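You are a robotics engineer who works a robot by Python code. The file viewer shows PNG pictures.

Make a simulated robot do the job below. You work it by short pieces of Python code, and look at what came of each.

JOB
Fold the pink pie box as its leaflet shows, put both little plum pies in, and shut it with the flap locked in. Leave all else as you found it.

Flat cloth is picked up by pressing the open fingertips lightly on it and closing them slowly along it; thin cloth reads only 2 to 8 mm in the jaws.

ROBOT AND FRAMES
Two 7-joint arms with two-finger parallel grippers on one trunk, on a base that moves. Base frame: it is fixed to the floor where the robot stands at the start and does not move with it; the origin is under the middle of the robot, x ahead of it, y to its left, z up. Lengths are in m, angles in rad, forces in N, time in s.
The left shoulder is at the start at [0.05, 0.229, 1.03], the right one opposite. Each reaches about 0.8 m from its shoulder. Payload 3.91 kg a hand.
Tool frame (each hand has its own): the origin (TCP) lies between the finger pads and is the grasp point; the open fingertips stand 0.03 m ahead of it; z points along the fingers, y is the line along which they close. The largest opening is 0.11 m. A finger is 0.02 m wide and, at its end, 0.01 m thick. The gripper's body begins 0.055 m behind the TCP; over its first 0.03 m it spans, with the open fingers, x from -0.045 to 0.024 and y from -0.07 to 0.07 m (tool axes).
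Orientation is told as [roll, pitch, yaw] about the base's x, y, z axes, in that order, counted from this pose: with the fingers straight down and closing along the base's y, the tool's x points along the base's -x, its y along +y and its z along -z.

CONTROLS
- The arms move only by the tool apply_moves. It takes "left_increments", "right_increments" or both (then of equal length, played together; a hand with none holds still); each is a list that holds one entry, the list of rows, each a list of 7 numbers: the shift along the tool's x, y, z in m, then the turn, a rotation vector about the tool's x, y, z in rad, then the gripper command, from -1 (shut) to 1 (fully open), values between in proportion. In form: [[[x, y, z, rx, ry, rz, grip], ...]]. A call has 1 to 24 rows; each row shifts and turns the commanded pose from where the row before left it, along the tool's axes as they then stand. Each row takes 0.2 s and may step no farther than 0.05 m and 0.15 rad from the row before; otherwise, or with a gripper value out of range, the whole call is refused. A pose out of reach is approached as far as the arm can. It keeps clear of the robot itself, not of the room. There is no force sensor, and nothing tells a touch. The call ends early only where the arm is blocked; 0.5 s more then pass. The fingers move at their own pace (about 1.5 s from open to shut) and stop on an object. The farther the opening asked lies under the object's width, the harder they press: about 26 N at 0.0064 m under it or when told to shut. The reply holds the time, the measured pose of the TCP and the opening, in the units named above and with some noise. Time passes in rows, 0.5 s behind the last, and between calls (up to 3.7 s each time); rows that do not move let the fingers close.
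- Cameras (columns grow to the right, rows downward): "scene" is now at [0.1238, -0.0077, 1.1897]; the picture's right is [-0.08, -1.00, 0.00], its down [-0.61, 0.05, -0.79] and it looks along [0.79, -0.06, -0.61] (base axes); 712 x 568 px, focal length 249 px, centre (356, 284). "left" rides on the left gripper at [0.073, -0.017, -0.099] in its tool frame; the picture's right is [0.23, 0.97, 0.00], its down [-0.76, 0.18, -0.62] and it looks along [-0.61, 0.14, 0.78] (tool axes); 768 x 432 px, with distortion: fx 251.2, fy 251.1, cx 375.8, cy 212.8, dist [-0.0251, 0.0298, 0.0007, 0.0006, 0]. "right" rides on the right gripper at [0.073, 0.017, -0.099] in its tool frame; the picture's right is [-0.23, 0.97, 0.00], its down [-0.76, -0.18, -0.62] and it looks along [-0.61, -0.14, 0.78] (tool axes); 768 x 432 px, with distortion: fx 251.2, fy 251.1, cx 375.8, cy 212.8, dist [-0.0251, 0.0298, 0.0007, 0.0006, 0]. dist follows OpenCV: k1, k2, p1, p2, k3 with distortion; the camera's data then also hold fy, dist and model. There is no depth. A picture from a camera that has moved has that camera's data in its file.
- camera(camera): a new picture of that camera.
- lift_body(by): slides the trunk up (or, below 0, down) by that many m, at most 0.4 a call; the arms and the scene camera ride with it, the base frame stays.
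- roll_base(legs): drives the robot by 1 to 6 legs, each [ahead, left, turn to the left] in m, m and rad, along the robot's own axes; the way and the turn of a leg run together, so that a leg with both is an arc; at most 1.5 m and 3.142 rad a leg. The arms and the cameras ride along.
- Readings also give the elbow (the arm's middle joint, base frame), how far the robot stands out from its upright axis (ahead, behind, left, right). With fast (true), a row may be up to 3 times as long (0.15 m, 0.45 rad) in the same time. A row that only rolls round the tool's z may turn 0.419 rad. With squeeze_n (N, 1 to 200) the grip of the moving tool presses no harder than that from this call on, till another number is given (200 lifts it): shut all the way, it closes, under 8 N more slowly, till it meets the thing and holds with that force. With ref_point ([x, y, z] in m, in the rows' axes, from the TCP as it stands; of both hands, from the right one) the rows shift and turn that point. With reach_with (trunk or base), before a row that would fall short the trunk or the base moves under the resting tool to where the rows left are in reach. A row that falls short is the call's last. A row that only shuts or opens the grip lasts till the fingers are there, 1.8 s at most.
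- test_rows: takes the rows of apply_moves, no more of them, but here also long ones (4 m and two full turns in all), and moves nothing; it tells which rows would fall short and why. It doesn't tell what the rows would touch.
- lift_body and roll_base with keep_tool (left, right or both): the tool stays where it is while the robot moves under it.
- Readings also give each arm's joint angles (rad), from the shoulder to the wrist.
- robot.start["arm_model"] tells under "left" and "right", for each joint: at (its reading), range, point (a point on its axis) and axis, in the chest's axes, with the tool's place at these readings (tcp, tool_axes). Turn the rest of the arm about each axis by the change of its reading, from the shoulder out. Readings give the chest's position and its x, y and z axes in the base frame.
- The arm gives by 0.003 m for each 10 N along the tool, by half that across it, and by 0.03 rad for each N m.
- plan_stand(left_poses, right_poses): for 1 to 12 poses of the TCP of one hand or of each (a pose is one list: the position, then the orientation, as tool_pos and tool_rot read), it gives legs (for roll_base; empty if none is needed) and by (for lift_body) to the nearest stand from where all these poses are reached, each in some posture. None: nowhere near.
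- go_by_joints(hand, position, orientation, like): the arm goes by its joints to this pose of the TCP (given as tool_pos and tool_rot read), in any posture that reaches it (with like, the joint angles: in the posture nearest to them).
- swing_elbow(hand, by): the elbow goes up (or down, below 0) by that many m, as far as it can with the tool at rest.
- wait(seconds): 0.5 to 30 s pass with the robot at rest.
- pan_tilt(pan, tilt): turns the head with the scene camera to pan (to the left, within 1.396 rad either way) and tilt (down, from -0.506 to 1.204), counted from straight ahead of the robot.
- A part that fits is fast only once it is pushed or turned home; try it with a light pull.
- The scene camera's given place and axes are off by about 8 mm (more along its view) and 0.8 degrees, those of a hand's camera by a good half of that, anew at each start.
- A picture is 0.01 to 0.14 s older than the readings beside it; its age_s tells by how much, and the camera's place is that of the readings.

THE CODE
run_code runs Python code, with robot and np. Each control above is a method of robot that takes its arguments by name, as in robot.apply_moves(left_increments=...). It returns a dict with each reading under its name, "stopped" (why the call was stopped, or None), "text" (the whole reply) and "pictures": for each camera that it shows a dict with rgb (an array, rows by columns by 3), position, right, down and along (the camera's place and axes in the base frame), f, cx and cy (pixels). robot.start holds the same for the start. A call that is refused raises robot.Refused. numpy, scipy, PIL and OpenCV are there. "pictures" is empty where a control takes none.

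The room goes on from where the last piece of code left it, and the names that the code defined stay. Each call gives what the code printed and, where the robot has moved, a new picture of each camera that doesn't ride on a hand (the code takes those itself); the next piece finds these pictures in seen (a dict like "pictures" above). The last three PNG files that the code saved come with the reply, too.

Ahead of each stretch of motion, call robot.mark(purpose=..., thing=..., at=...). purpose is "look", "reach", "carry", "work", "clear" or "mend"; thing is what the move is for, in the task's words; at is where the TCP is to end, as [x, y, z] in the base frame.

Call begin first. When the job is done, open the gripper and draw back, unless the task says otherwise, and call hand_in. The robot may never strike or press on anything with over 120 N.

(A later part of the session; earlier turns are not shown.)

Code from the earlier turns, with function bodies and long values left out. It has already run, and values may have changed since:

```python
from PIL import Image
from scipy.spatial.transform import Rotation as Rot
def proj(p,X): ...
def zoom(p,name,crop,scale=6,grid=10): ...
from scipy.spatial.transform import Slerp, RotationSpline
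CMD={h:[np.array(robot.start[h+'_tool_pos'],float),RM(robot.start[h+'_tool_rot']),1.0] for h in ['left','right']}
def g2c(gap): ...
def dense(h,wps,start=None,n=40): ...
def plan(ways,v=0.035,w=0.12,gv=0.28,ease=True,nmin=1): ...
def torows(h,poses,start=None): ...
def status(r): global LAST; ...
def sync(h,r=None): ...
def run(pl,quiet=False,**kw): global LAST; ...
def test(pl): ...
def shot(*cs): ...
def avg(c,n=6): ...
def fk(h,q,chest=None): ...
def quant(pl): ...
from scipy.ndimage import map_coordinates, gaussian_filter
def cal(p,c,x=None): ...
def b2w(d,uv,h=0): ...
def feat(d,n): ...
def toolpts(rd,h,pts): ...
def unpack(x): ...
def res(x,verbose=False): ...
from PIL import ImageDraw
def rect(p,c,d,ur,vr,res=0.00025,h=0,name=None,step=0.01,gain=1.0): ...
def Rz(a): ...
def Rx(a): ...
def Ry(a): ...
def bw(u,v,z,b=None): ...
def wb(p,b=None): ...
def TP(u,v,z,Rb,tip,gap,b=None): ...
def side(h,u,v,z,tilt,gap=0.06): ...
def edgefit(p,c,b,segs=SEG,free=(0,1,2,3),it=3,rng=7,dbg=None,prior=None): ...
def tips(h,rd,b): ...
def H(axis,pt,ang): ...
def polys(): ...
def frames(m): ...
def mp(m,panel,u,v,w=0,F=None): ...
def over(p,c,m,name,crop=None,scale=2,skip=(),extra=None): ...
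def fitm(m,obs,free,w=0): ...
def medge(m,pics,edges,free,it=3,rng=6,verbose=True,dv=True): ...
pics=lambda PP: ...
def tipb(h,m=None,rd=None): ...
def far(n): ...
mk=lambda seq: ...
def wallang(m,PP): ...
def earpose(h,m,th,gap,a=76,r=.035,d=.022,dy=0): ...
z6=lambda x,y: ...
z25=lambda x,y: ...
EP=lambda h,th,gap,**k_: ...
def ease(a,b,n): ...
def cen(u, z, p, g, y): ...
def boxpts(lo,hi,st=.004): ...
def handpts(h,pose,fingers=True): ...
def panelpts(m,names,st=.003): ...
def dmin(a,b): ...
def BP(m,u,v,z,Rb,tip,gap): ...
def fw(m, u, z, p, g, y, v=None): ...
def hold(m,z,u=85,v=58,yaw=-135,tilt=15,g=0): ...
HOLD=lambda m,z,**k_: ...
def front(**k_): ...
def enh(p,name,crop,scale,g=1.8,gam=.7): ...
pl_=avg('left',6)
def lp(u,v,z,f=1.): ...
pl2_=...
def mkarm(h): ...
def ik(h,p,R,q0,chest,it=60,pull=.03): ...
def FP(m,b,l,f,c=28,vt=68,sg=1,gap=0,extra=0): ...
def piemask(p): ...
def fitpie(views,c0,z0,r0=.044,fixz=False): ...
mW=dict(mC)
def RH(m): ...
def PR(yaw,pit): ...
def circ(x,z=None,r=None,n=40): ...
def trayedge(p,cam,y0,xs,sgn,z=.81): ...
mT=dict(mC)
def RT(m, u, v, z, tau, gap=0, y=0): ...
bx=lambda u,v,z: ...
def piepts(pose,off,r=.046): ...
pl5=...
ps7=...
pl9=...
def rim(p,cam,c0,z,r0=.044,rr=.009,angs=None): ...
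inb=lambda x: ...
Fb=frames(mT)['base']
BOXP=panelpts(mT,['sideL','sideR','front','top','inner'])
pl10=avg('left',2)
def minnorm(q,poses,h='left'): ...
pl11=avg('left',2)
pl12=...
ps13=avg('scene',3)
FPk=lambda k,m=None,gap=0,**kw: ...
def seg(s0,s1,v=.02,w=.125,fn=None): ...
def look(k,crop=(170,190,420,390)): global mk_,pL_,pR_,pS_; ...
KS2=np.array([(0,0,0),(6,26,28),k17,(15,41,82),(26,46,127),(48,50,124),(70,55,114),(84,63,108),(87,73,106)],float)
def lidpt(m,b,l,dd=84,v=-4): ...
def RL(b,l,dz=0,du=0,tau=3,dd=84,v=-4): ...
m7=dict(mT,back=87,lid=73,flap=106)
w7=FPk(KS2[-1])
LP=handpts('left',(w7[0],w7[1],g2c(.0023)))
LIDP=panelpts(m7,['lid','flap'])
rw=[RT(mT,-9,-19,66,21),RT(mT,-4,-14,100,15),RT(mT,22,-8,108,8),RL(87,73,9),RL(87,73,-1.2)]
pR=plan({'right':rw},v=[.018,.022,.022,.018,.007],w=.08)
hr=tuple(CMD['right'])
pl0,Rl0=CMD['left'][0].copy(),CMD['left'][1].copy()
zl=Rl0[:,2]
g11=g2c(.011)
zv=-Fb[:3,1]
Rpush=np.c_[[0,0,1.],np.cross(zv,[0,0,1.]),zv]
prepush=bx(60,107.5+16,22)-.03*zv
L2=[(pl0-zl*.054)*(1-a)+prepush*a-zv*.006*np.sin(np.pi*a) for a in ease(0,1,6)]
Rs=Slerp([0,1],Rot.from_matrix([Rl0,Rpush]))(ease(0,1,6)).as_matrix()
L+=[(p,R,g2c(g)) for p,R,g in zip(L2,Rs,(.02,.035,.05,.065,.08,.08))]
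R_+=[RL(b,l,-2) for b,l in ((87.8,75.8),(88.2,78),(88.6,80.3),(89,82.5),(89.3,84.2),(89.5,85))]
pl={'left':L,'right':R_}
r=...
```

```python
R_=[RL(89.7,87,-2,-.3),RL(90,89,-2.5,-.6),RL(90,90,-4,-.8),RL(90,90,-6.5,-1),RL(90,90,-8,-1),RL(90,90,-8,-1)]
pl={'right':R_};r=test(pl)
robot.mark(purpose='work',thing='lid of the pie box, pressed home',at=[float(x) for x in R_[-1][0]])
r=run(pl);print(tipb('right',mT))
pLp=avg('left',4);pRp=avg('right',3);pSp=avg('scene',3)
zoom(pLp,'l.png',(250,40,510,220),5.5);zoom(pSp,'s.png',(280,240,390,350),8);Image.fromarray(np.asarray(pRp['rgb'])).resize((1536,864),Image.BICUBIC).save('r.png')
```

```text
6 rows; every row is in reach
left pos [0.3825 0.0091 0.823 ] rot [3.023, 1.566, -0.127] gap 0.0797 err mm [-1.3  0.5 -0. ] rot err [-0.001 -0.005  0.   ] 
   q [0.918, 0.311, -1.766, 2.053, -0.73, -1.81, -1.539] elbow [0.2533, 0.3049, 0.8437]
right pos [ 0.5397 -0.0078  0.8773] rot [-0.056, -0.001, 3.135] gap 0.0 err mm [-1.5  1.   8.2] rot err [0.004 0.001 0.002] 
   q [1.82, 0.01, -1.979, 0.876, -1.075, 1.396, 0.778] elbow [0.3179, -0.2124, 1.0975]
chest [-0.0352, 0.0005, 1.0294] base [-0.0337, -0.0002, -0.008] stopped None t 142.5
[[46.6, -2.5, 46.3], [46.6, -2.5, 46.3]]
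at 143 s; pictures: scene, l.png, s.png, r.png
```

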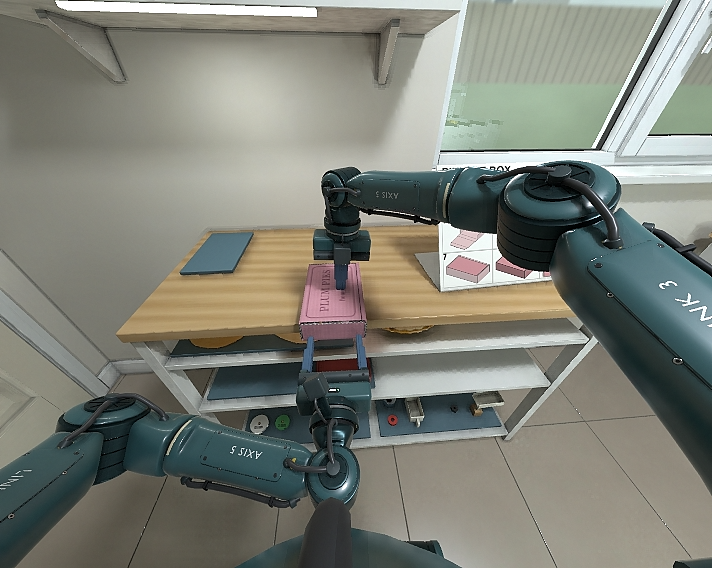

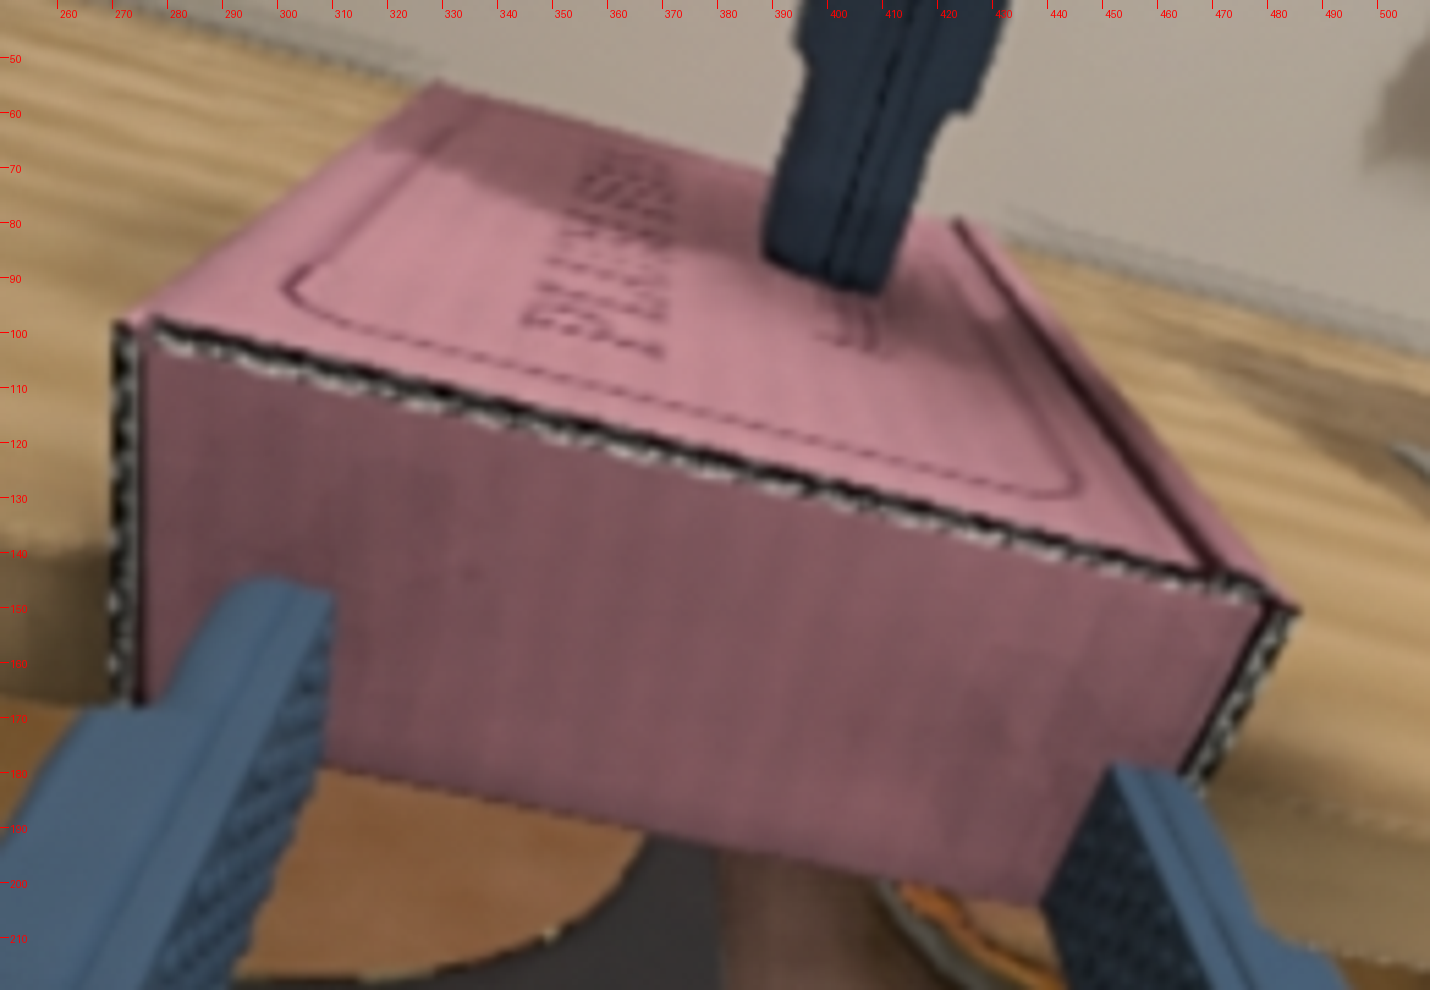

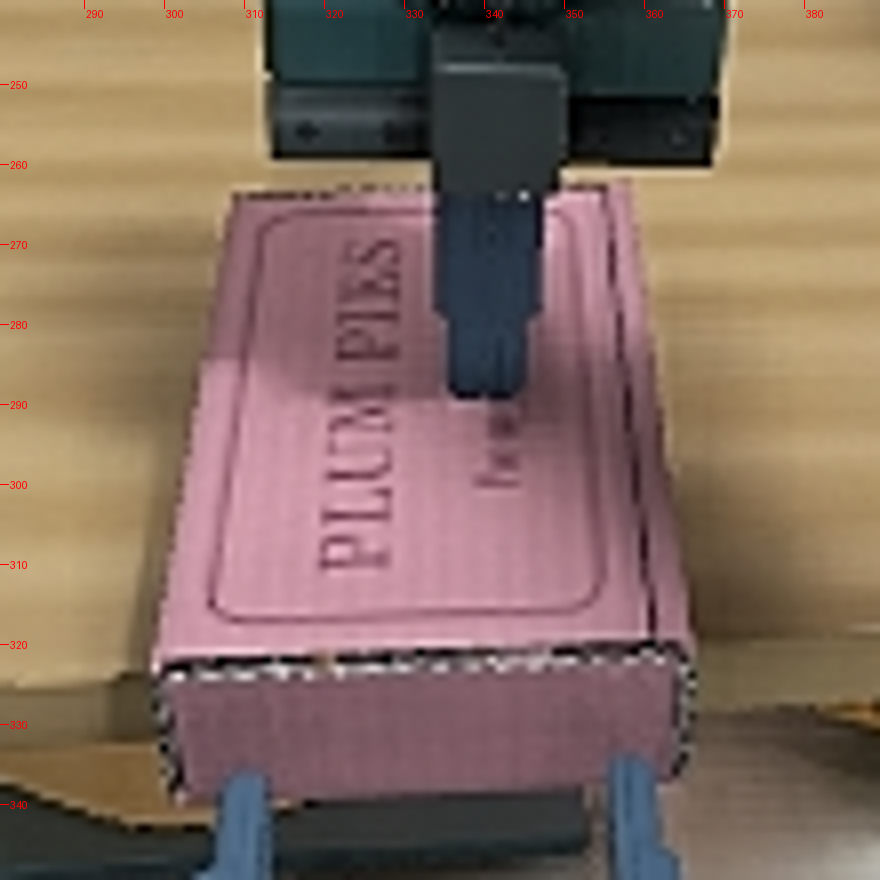

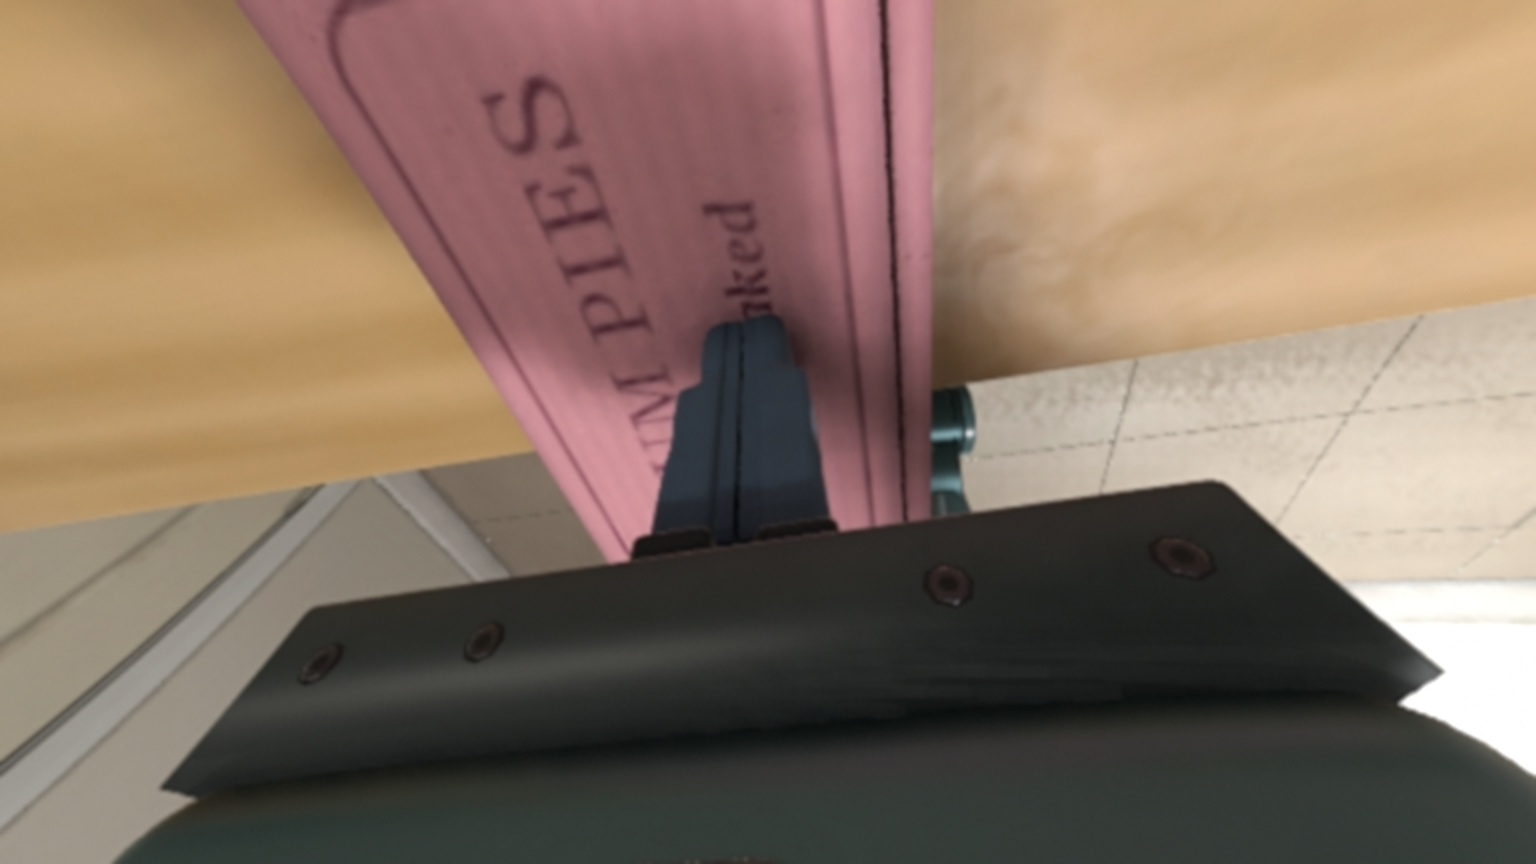

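```python
R_=[RL(90,90,dz,-1) for dz in (-4,2,9,13)]
robot.mark(purpose='clear',thing='lid of the pie box',at=[float(x) for x in R_[-1][0]])
r=run({'right':R_});print(tipb('right',mT))
pLq=avg('left',6);pRq=avg('right',3);pSq=avg('scene',3)
zoom(pLq,'l.png',(250,40,510,220),5.5);zoom(pSq,'s.png',(280,240,390,350),8);Image.fromarray(np.asarray(pRq['rgb'])).resize((1536,864),Image.BICUBIC).save('r.png')
```

```text
left pos [0.3844 0.0092 0.8229] rot [2.946, 1.567, -0.205] gap 0.0797 err mm [ 0.6  0.6 -0.1] rot err [-0.001 -0.004 -0.001] 
   q [0.918, 0.311, -1.765, 2.054, -0.728, -1.812, -1.541] elbow [0.2533, 0.3049, 0.8437]
right pos [ 0.5425 -0.0081  0.8891] rot [-0.054, -0.002, 3.137] gap 0.0 err mm [ 1.3  0.7 -1. ] rot err [0.002 0.002 0.004] 
   q [1.838, 0.007, -1.969, 0.864, -1.068, 1.424, 0.771] elbow [0.3167, -0.2133, 1.1048]
chest [-0.0349, -0.0006, 1.0302] base [-0.0337, -0.0002, -0.008] stopped None t 143.8
[[46.3, -5.2, 58.1], [46.3, -5.2, 58.1]]
at 144 s; pictures: scene, l.png, s.png, r.png
```

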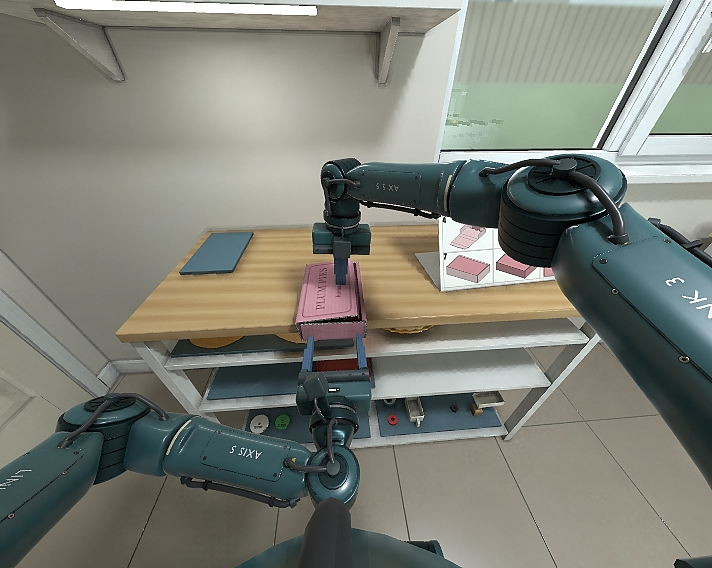

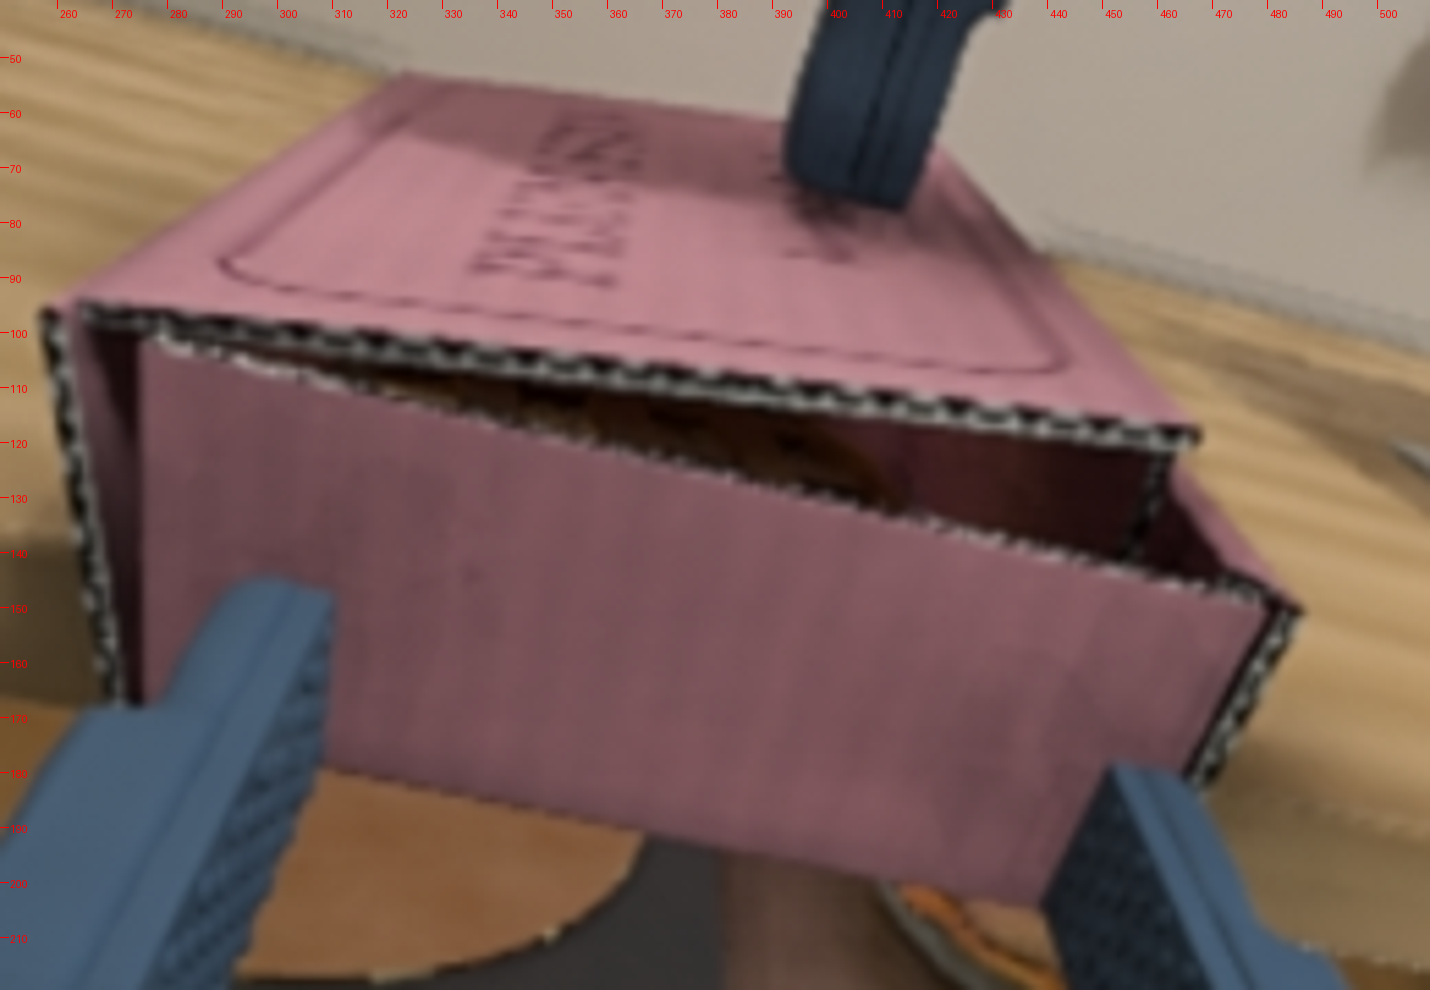

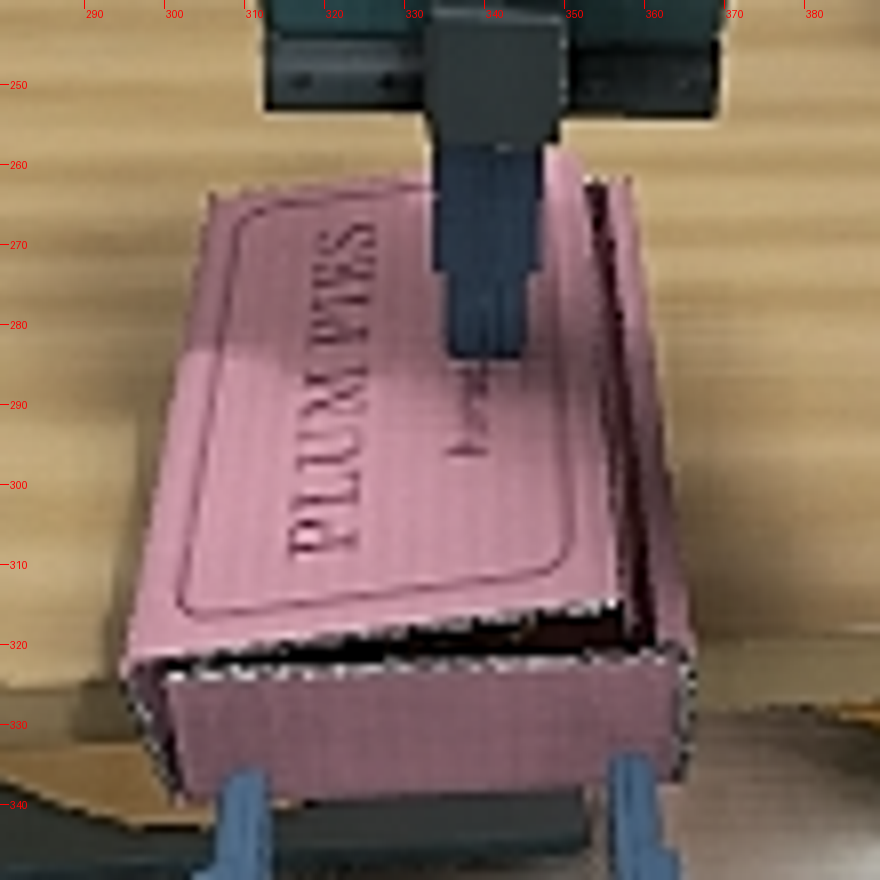

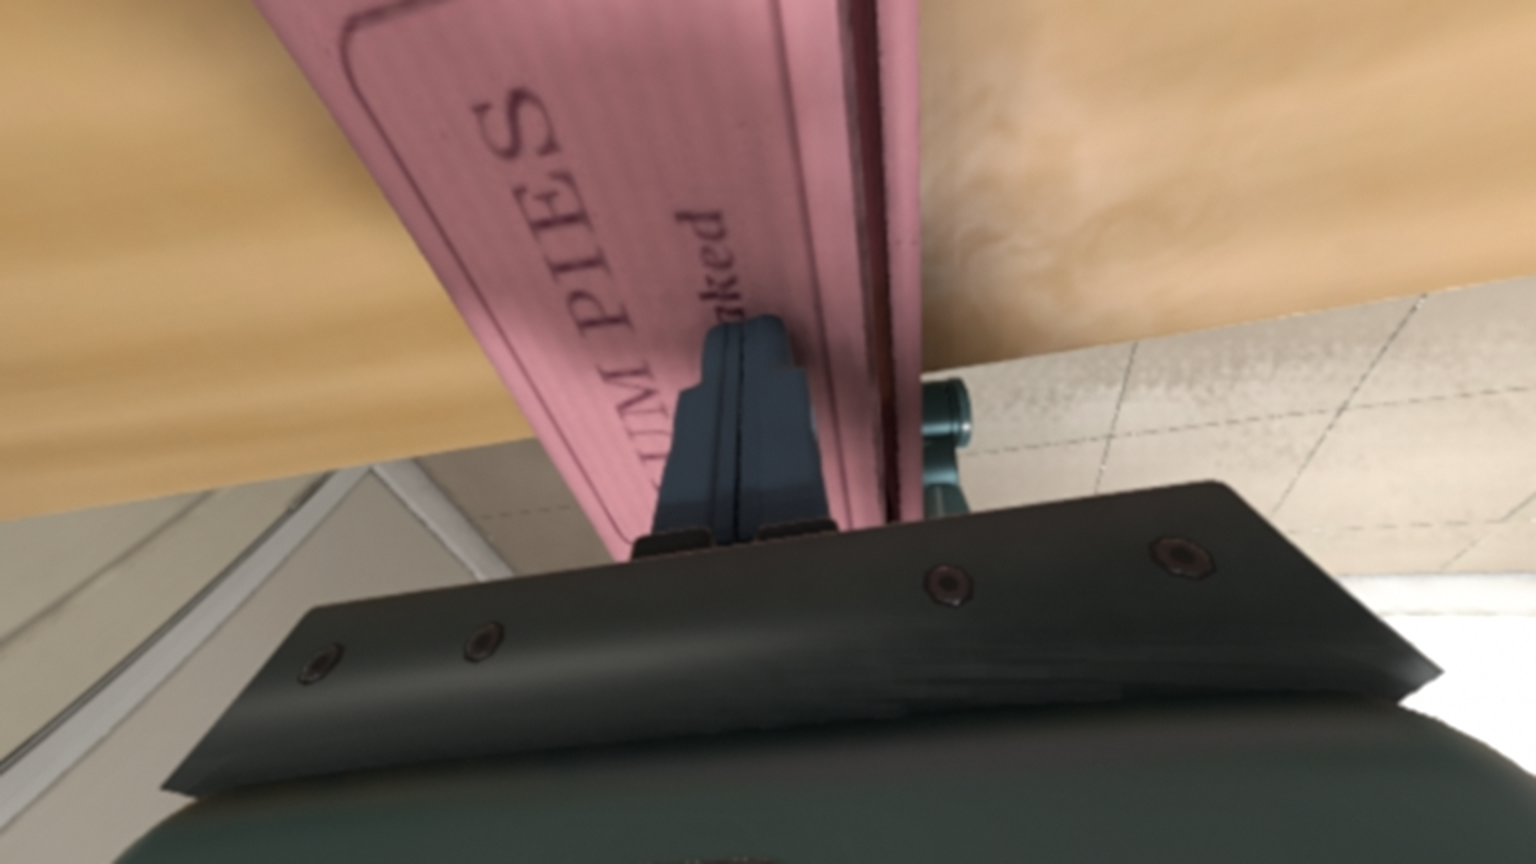

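```python
enh(pLq,'a.png',(420,100,500,170),14,1.6,.55)
mq=dict(mT,back=81,lid=90,flap=95)
over(pLq,'left',mq,'b.png',(250,40,510,220),5.5)
pRq=avg('right',8)
enh(pRq,'c.png',(390,0,490,270),4,1.6,.55)
```

```text
at 144 s; pictures: a.png, b.png, c.png
```

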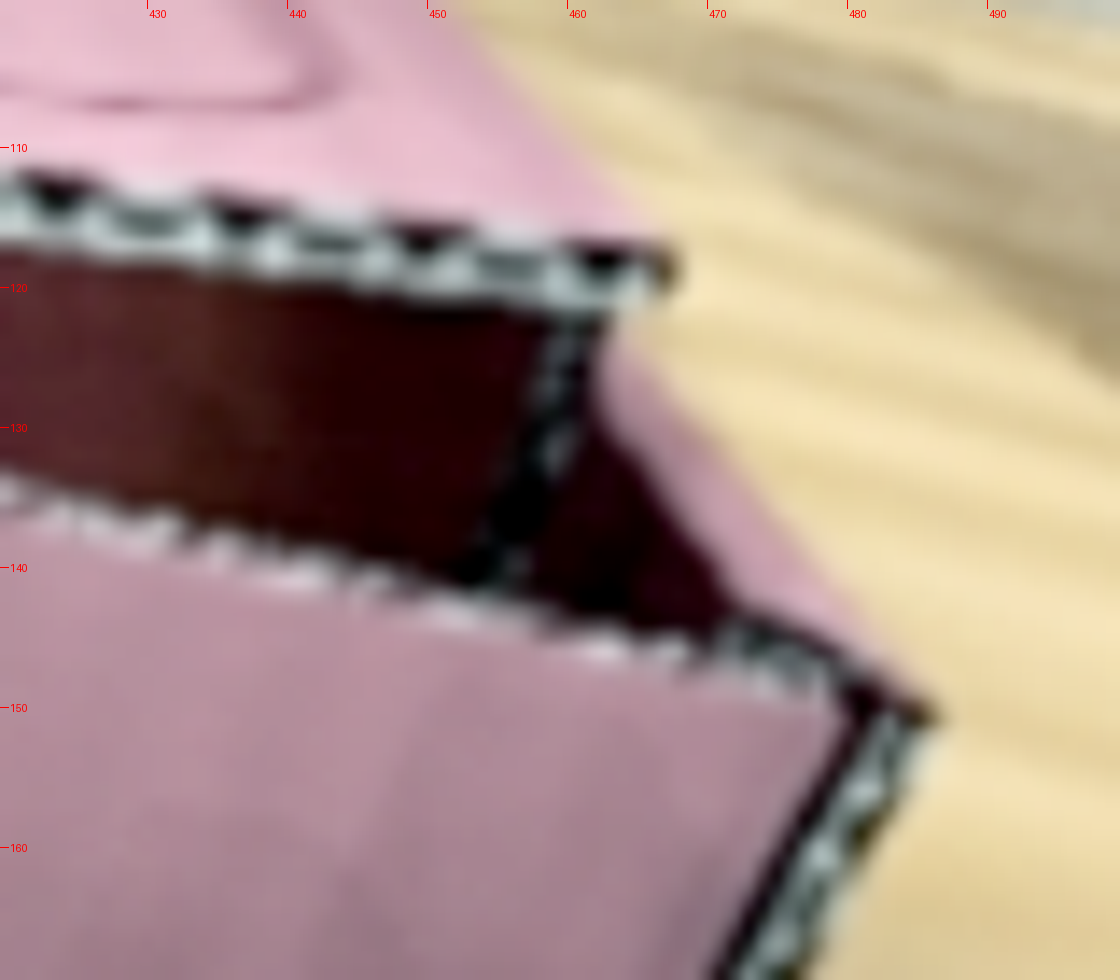

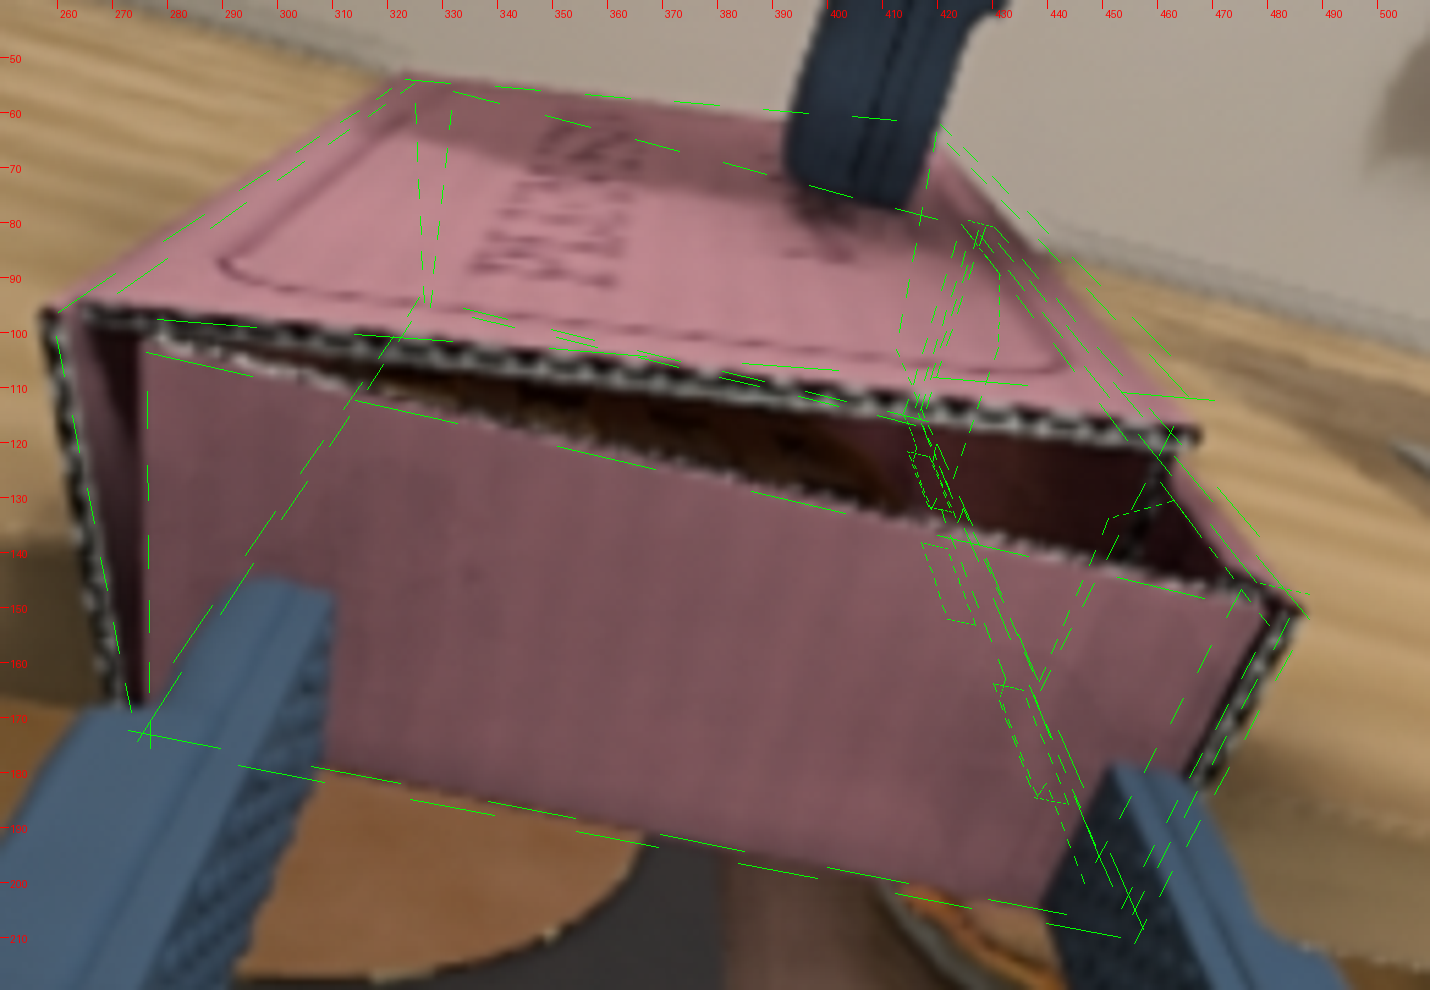

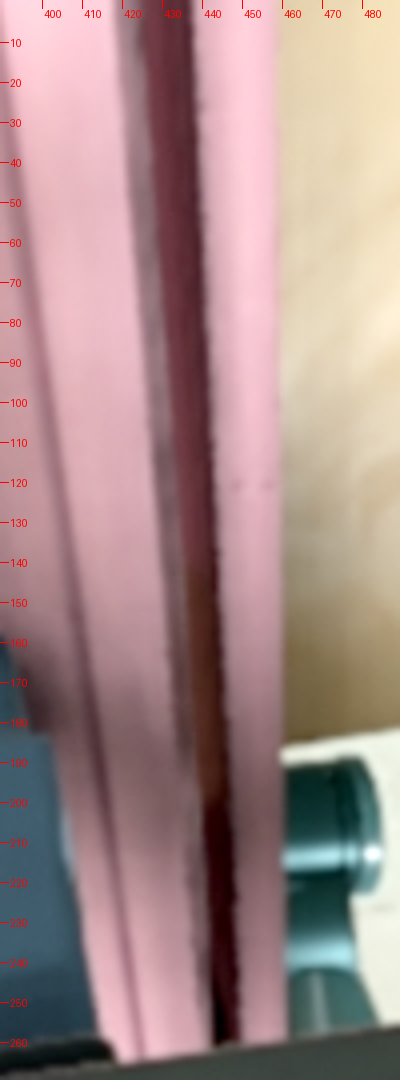

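```python
def rectify(p,cam,m,us,vs,z,name,g=2.2,gam=.55,marks=()):
    q=cal(p,cam);T=frames(m)['base'];U,V=np.meshgrid(us,vs);X=np.c_[U.ravel()/1000,V.ravel()/1000,np.full(U.size,z/1000),np.ones(U.size)]@T.T
    uv=proj(q,X[:,:3]);a=np.asarray(p['rgb']).astype(float)/255
    out=np.stack([map_coordinates(a[...,c],uv.T[::-1],order=3,mode='nearest').reshape(U.shape) for c in range(3)],-1).clip(0,1)
    o=out**gam;mu=o.mean((0,1));im=Image.fromarray((np.clip((o-mu)*g+mu+.1,0,1)*255).astype(np.uint8));dr=ImageDraw.Draw(im)
    for u in range(int(np.ceil(min(us)/2))*2,int(max(us))+1,2):
        x=np.argmin(abs(us-u));dr.line([(x,0),(x,10)],fill=(0,255,0));dr.text((x-3,12),str(u),fill=(0,255,0))
    for v in range(int(np.ceil(min(vs)/10))*10,int(max(vs))+1,10):
        y=np.argmin(abs(vs-v));dr.line([(0,y),(10,y)],fill=(0,255,0));dr.text((12,y-5),str(v),fill=(0,255,0))
    if name: im.save(name)
    return out,im
us=np.arange(-6,20,.08);vs=np.arange(-80,50,.15)
ims=[]
for p,c in ((pl10,'left'),(pl11,'left'),(pl9,'left'),(pl5,'left')):
    o,im=rectify(p,c,mT,us,vs,1.15,None);ims.append(im)
    print(c,'cam',inb(cal(p,c)['position']))
W_=sum(i.width for i in ims);big=Image.new('RGB',(W_,ims[0].height));x=0
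for i in ims: big.paste(i,(x,0));x+=i.width
big.save('a.png')
# lid edge height along its length, pressed picture
def edgez(p,vv,z0,us_,kind):
    q=cal(p,'left');a=np.asarray(p['rgb']).astype(float);S=a[...,0]-a[...,1];out=[]
    for u in us_:
        zs=np.arange(z0-4,z0+4,.05);acc=0
        for du in np.linspace(-5,5,11):
            X=np.array([bx(u+du,vv,z) for z in zs]);acc=acc+map_coordinates(S,proj(q,X).T[::-1],order=1)
        g=np.gradient(gaussian_filter(acc,4))*kind;out.append(round(zs[np.argmax(g)],2))
    return out
uu=[118,100,80,60,40,25,15]
print('lid top ',edgez(pLp,102.5,47.5,uu,1));print('wall top',edgez(pLp,107.45,46,uu,-1))
print('lid top (sprung)',edgez(pLq,102.5,48,uu[:2],1))
```

```text
left cam [ 92.3  28.7 166.7]
left cam [ 90.4  27.5 160.7]
left cam [134.9  24.2 241.9]
left cam [ 92.8 -99.1 180.8]
lid top  [np.float64(46.75), np.float64(46.85), np.float64(46.65), np.float64(46.5), np.float64(46.4), np.float64(46.2), np.float64(46.1)]
wall top [np.float64(45.65), np.float64(45.6), np.float64(45.55), np.float64(45.5), np.float64(45.35), np.float64(45.35), np.float64(45.3)]
lid top (sprung) [np.float64(48.85), np.float64(51.2)]
at 144 s; pictures: a.png
```

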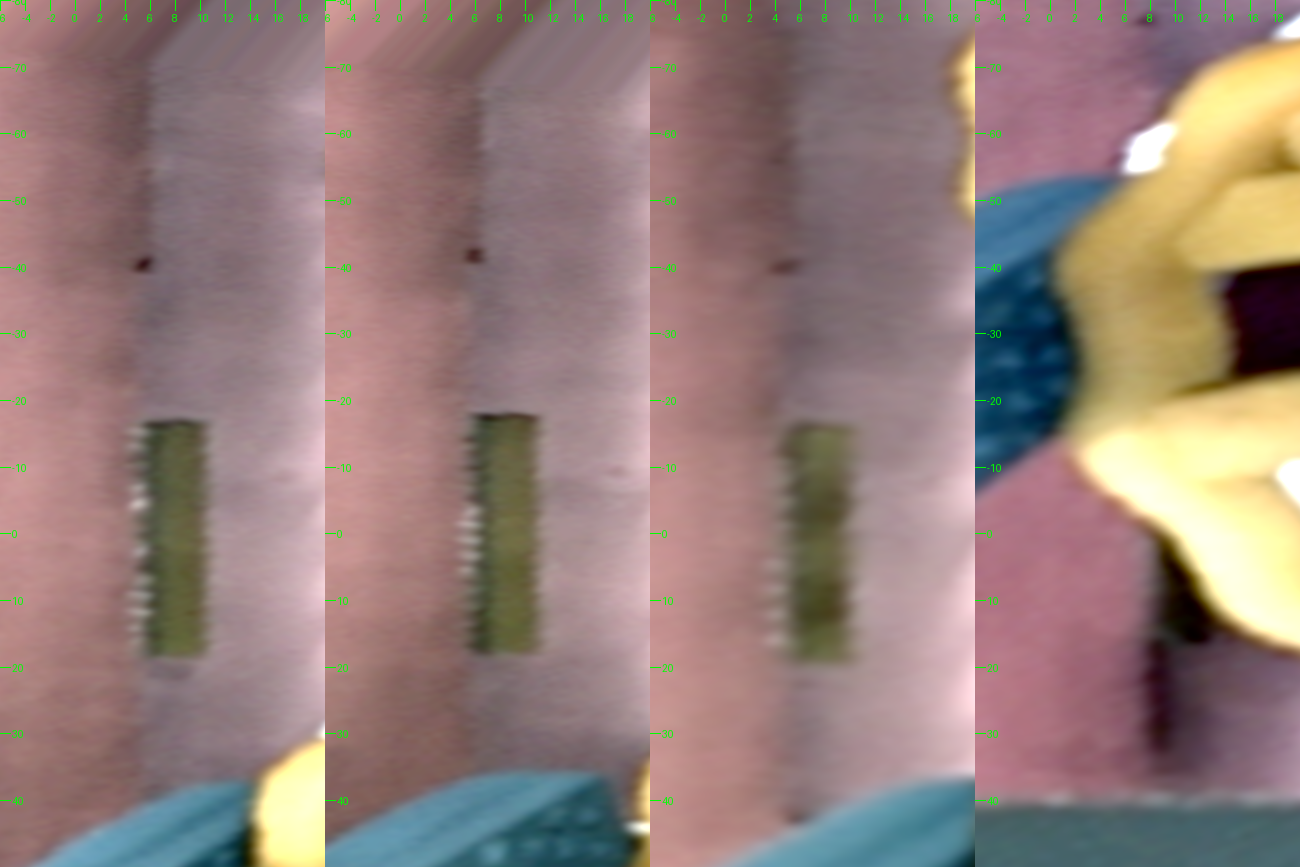

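```python
def prof(p,cam,us,v0,v1,z=1.15,ch=2,m=None):
    q=cal(p,cam);T=frames(m or mT)['base'];a=np.asarray(p['rgb']).astype(float)[...,ch];acc=0;vs=np.linspace(v0,v1,25)
    for v in vs:
        X=np.c_[us/1000,np.full(len(us),v/1000),np.full(len(us),z/1000),np.ones(len(us))]@T.T;acc=acc+map_coordinates(a,proj(q,X[:,:3]).T[::-1],order=3,mode='nearest')
    return acc/len(vs)
def edge_u(p,cam,u0,v0,v1,sg=-1,r=4,**kw):
    us=np.arange(u0-r,u0+r,.05);return round(us[np.argmax(sg*np.gradient(gaussian_filter(prof(p,cam,us,v0,v1,**kw),6,mode='nearest')))],2)
def crease_u(p,cam,u0,v0,v1,**kw):
    us=np.arange(u0-8,u0+8,.05);f=prof(p,cam,us,v0,v1,**kw);f=gaussian_filter(f,10,mode='nearest');f=f-np.polyval(np.polyfit(us,f,1),us);w=np.clip(-f-.3*(-f).max(),0,None);return round((w*us).sum()/w.sum(),2)
for n,p,c in (('pl9',pl9,'left'),('pl12',pl12,'left'),('ps7',ps7,'scene'),('ps13',ps13,'scene')):
    print(n,'back',crease_u(p,c,125.5,-10,10),'lid',crease_u(p,c,170.5,-30,10),'flap',crease_u(p,c,287.8,-20,20),'end',edge_u(p,c,330,22,45),edge_u(p,c,330,-40,-22),'tab',edge_u(p,c,333,-11,11))
o,im=rectify(pl9,'left',mT,np.arange(275,345,.1),np.arange(-30,110,.14),1.15,'a.png',g=1.6)
o,im=rectify(pl12,'left',mT,np.arange(275,345,.1),np.arange(-30,110,.14),1.15,'b.png',g=1.6)
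zoom(pLq,'c.png',(570,20,768,220),6)
```

```text
pl9 back 119.57 lid 170.09 flap 288.49 end 331.85 331.35 tab 335.05
pl12 back 124.73 lid 169.9 flap 288.12 end 330.95 330.95 tab 334.35
ps7 back 125.69 lid 170.83 flap 288.46 end 330.95 330.7 tab 334.2
ps13 back 125.1 lid 170.1 flap 287.77 end 329.8 329.75 tab 333.25
at 144 s; pictures: a.png, b.png, c.png
```

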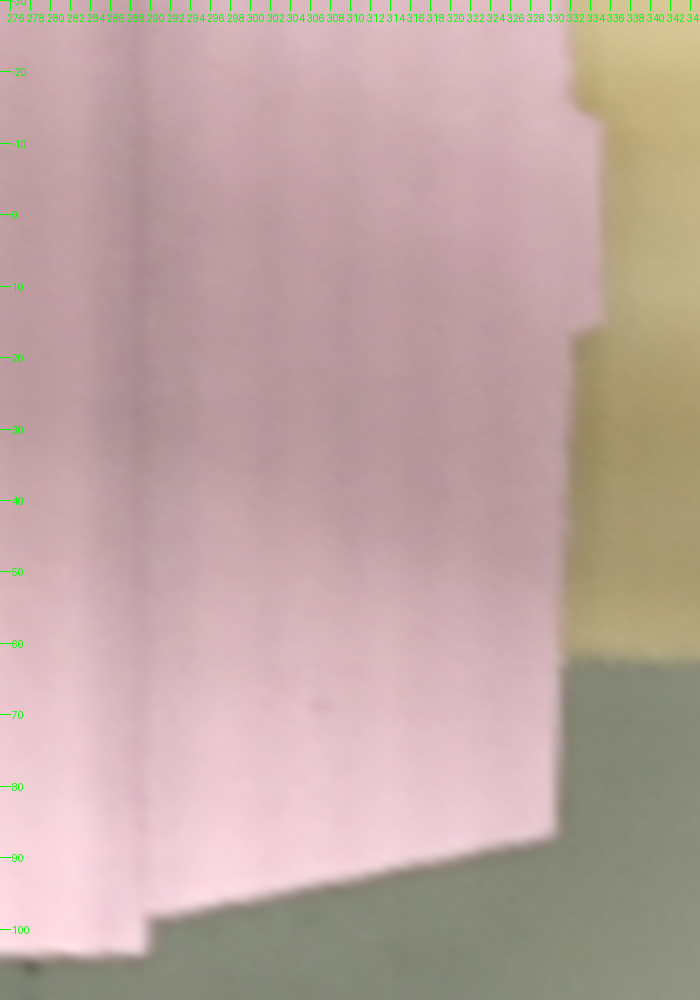

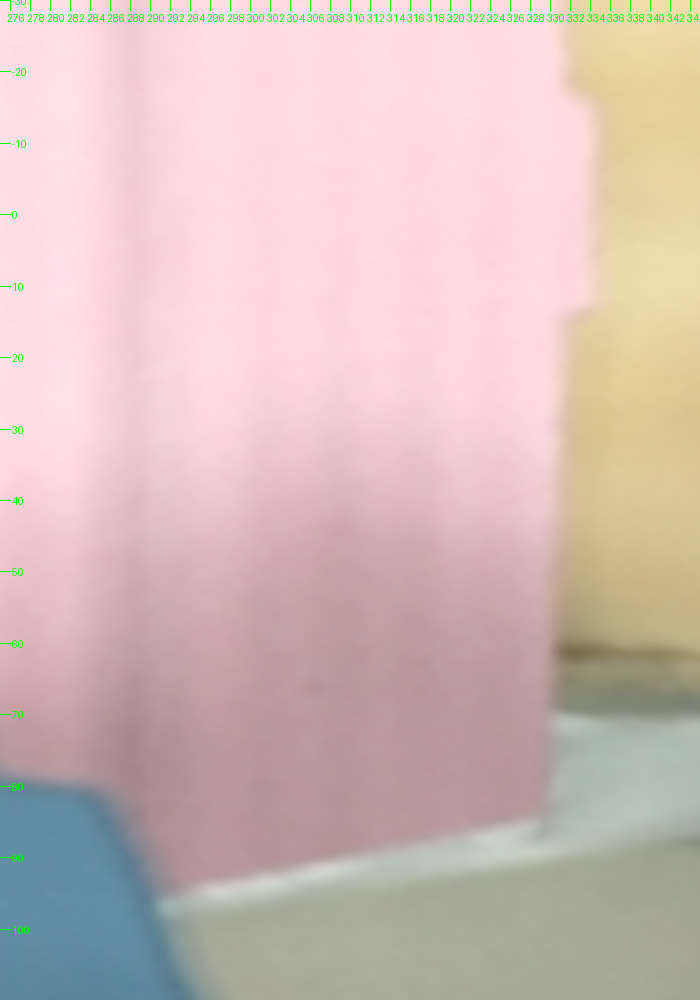

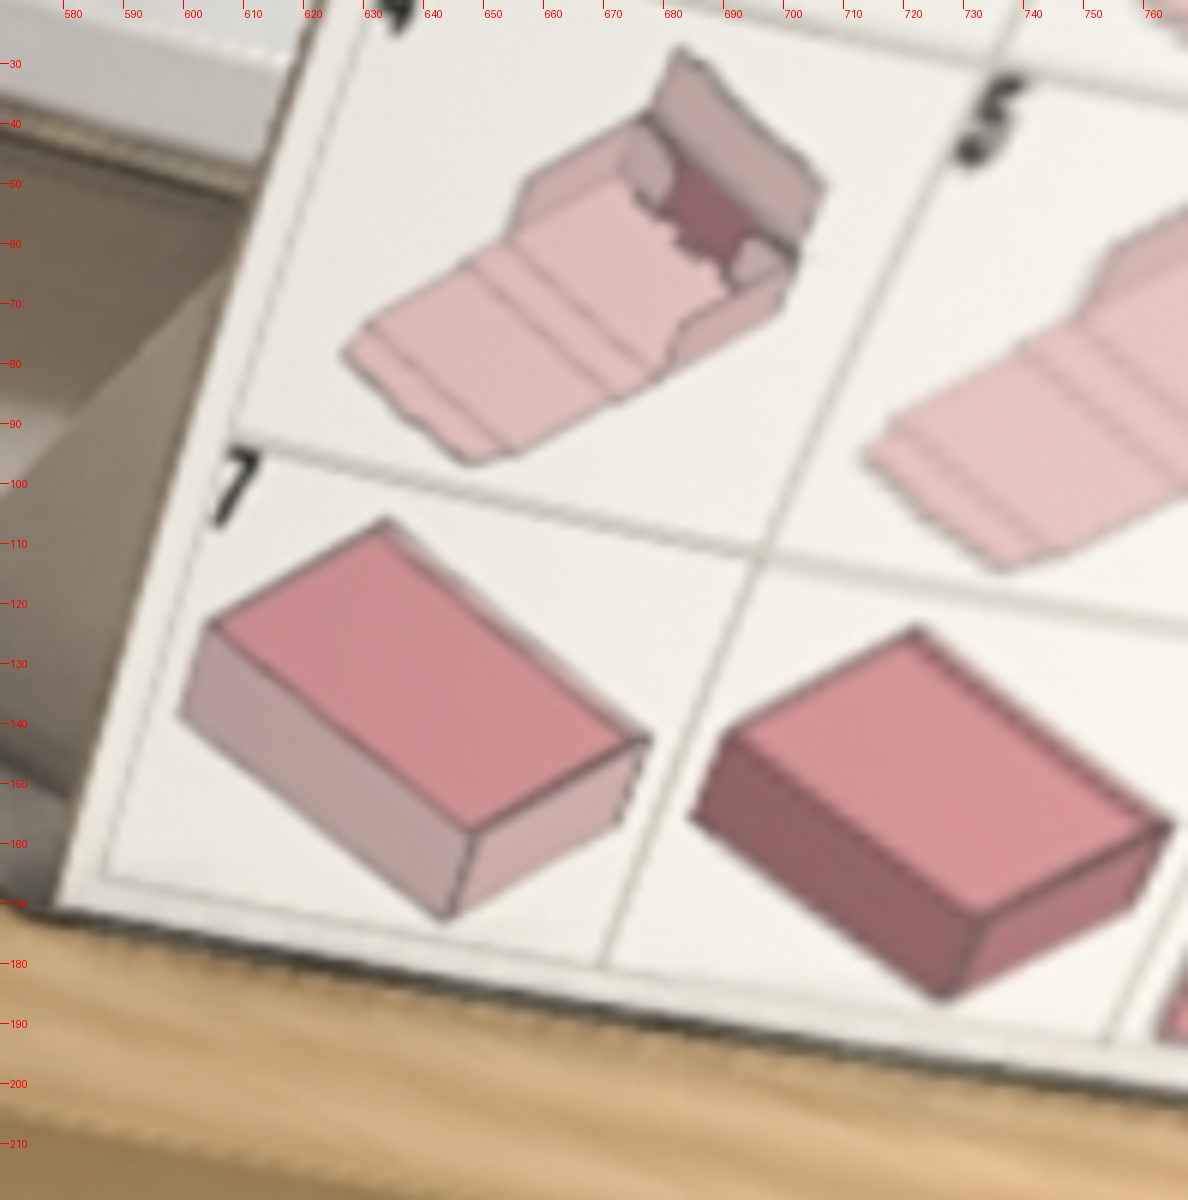

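```python
us=np.arange(-4,18,.08);vs=np.arange(-85,90,.18)
ims=[]
for p,c,m in ((pl_,'left',mW),(pl2_,'left',mW),(pl12,'left',mT),(pl9,'left',mT),(pl10,'left',mT)):
    o,im=rectify(p,c,m,us,vs,1.15,None,g=2.6,gam=.5);ims.append(im)
    T=frames(m)['base'];print(c,'cam',((cal(p,c)['position']-T[:3,3])@T[:3,:3]*1000).round())
W_=sum(i.width for i in ims);big=Image.new('RGB',(W_,ims[0].height));x=0
for i in ims: big.paste(i,(x,0));x+=i.width
big.save('a.png')
```

```text
left cam [146. 137. 117.]
left cam [ 88. 153. 140.]
left cam [211. 116. 272.]
left cam [135.  24. 242.]
left cam [ 92.  29. 167.]
at 144 s; pictures: a.png
```

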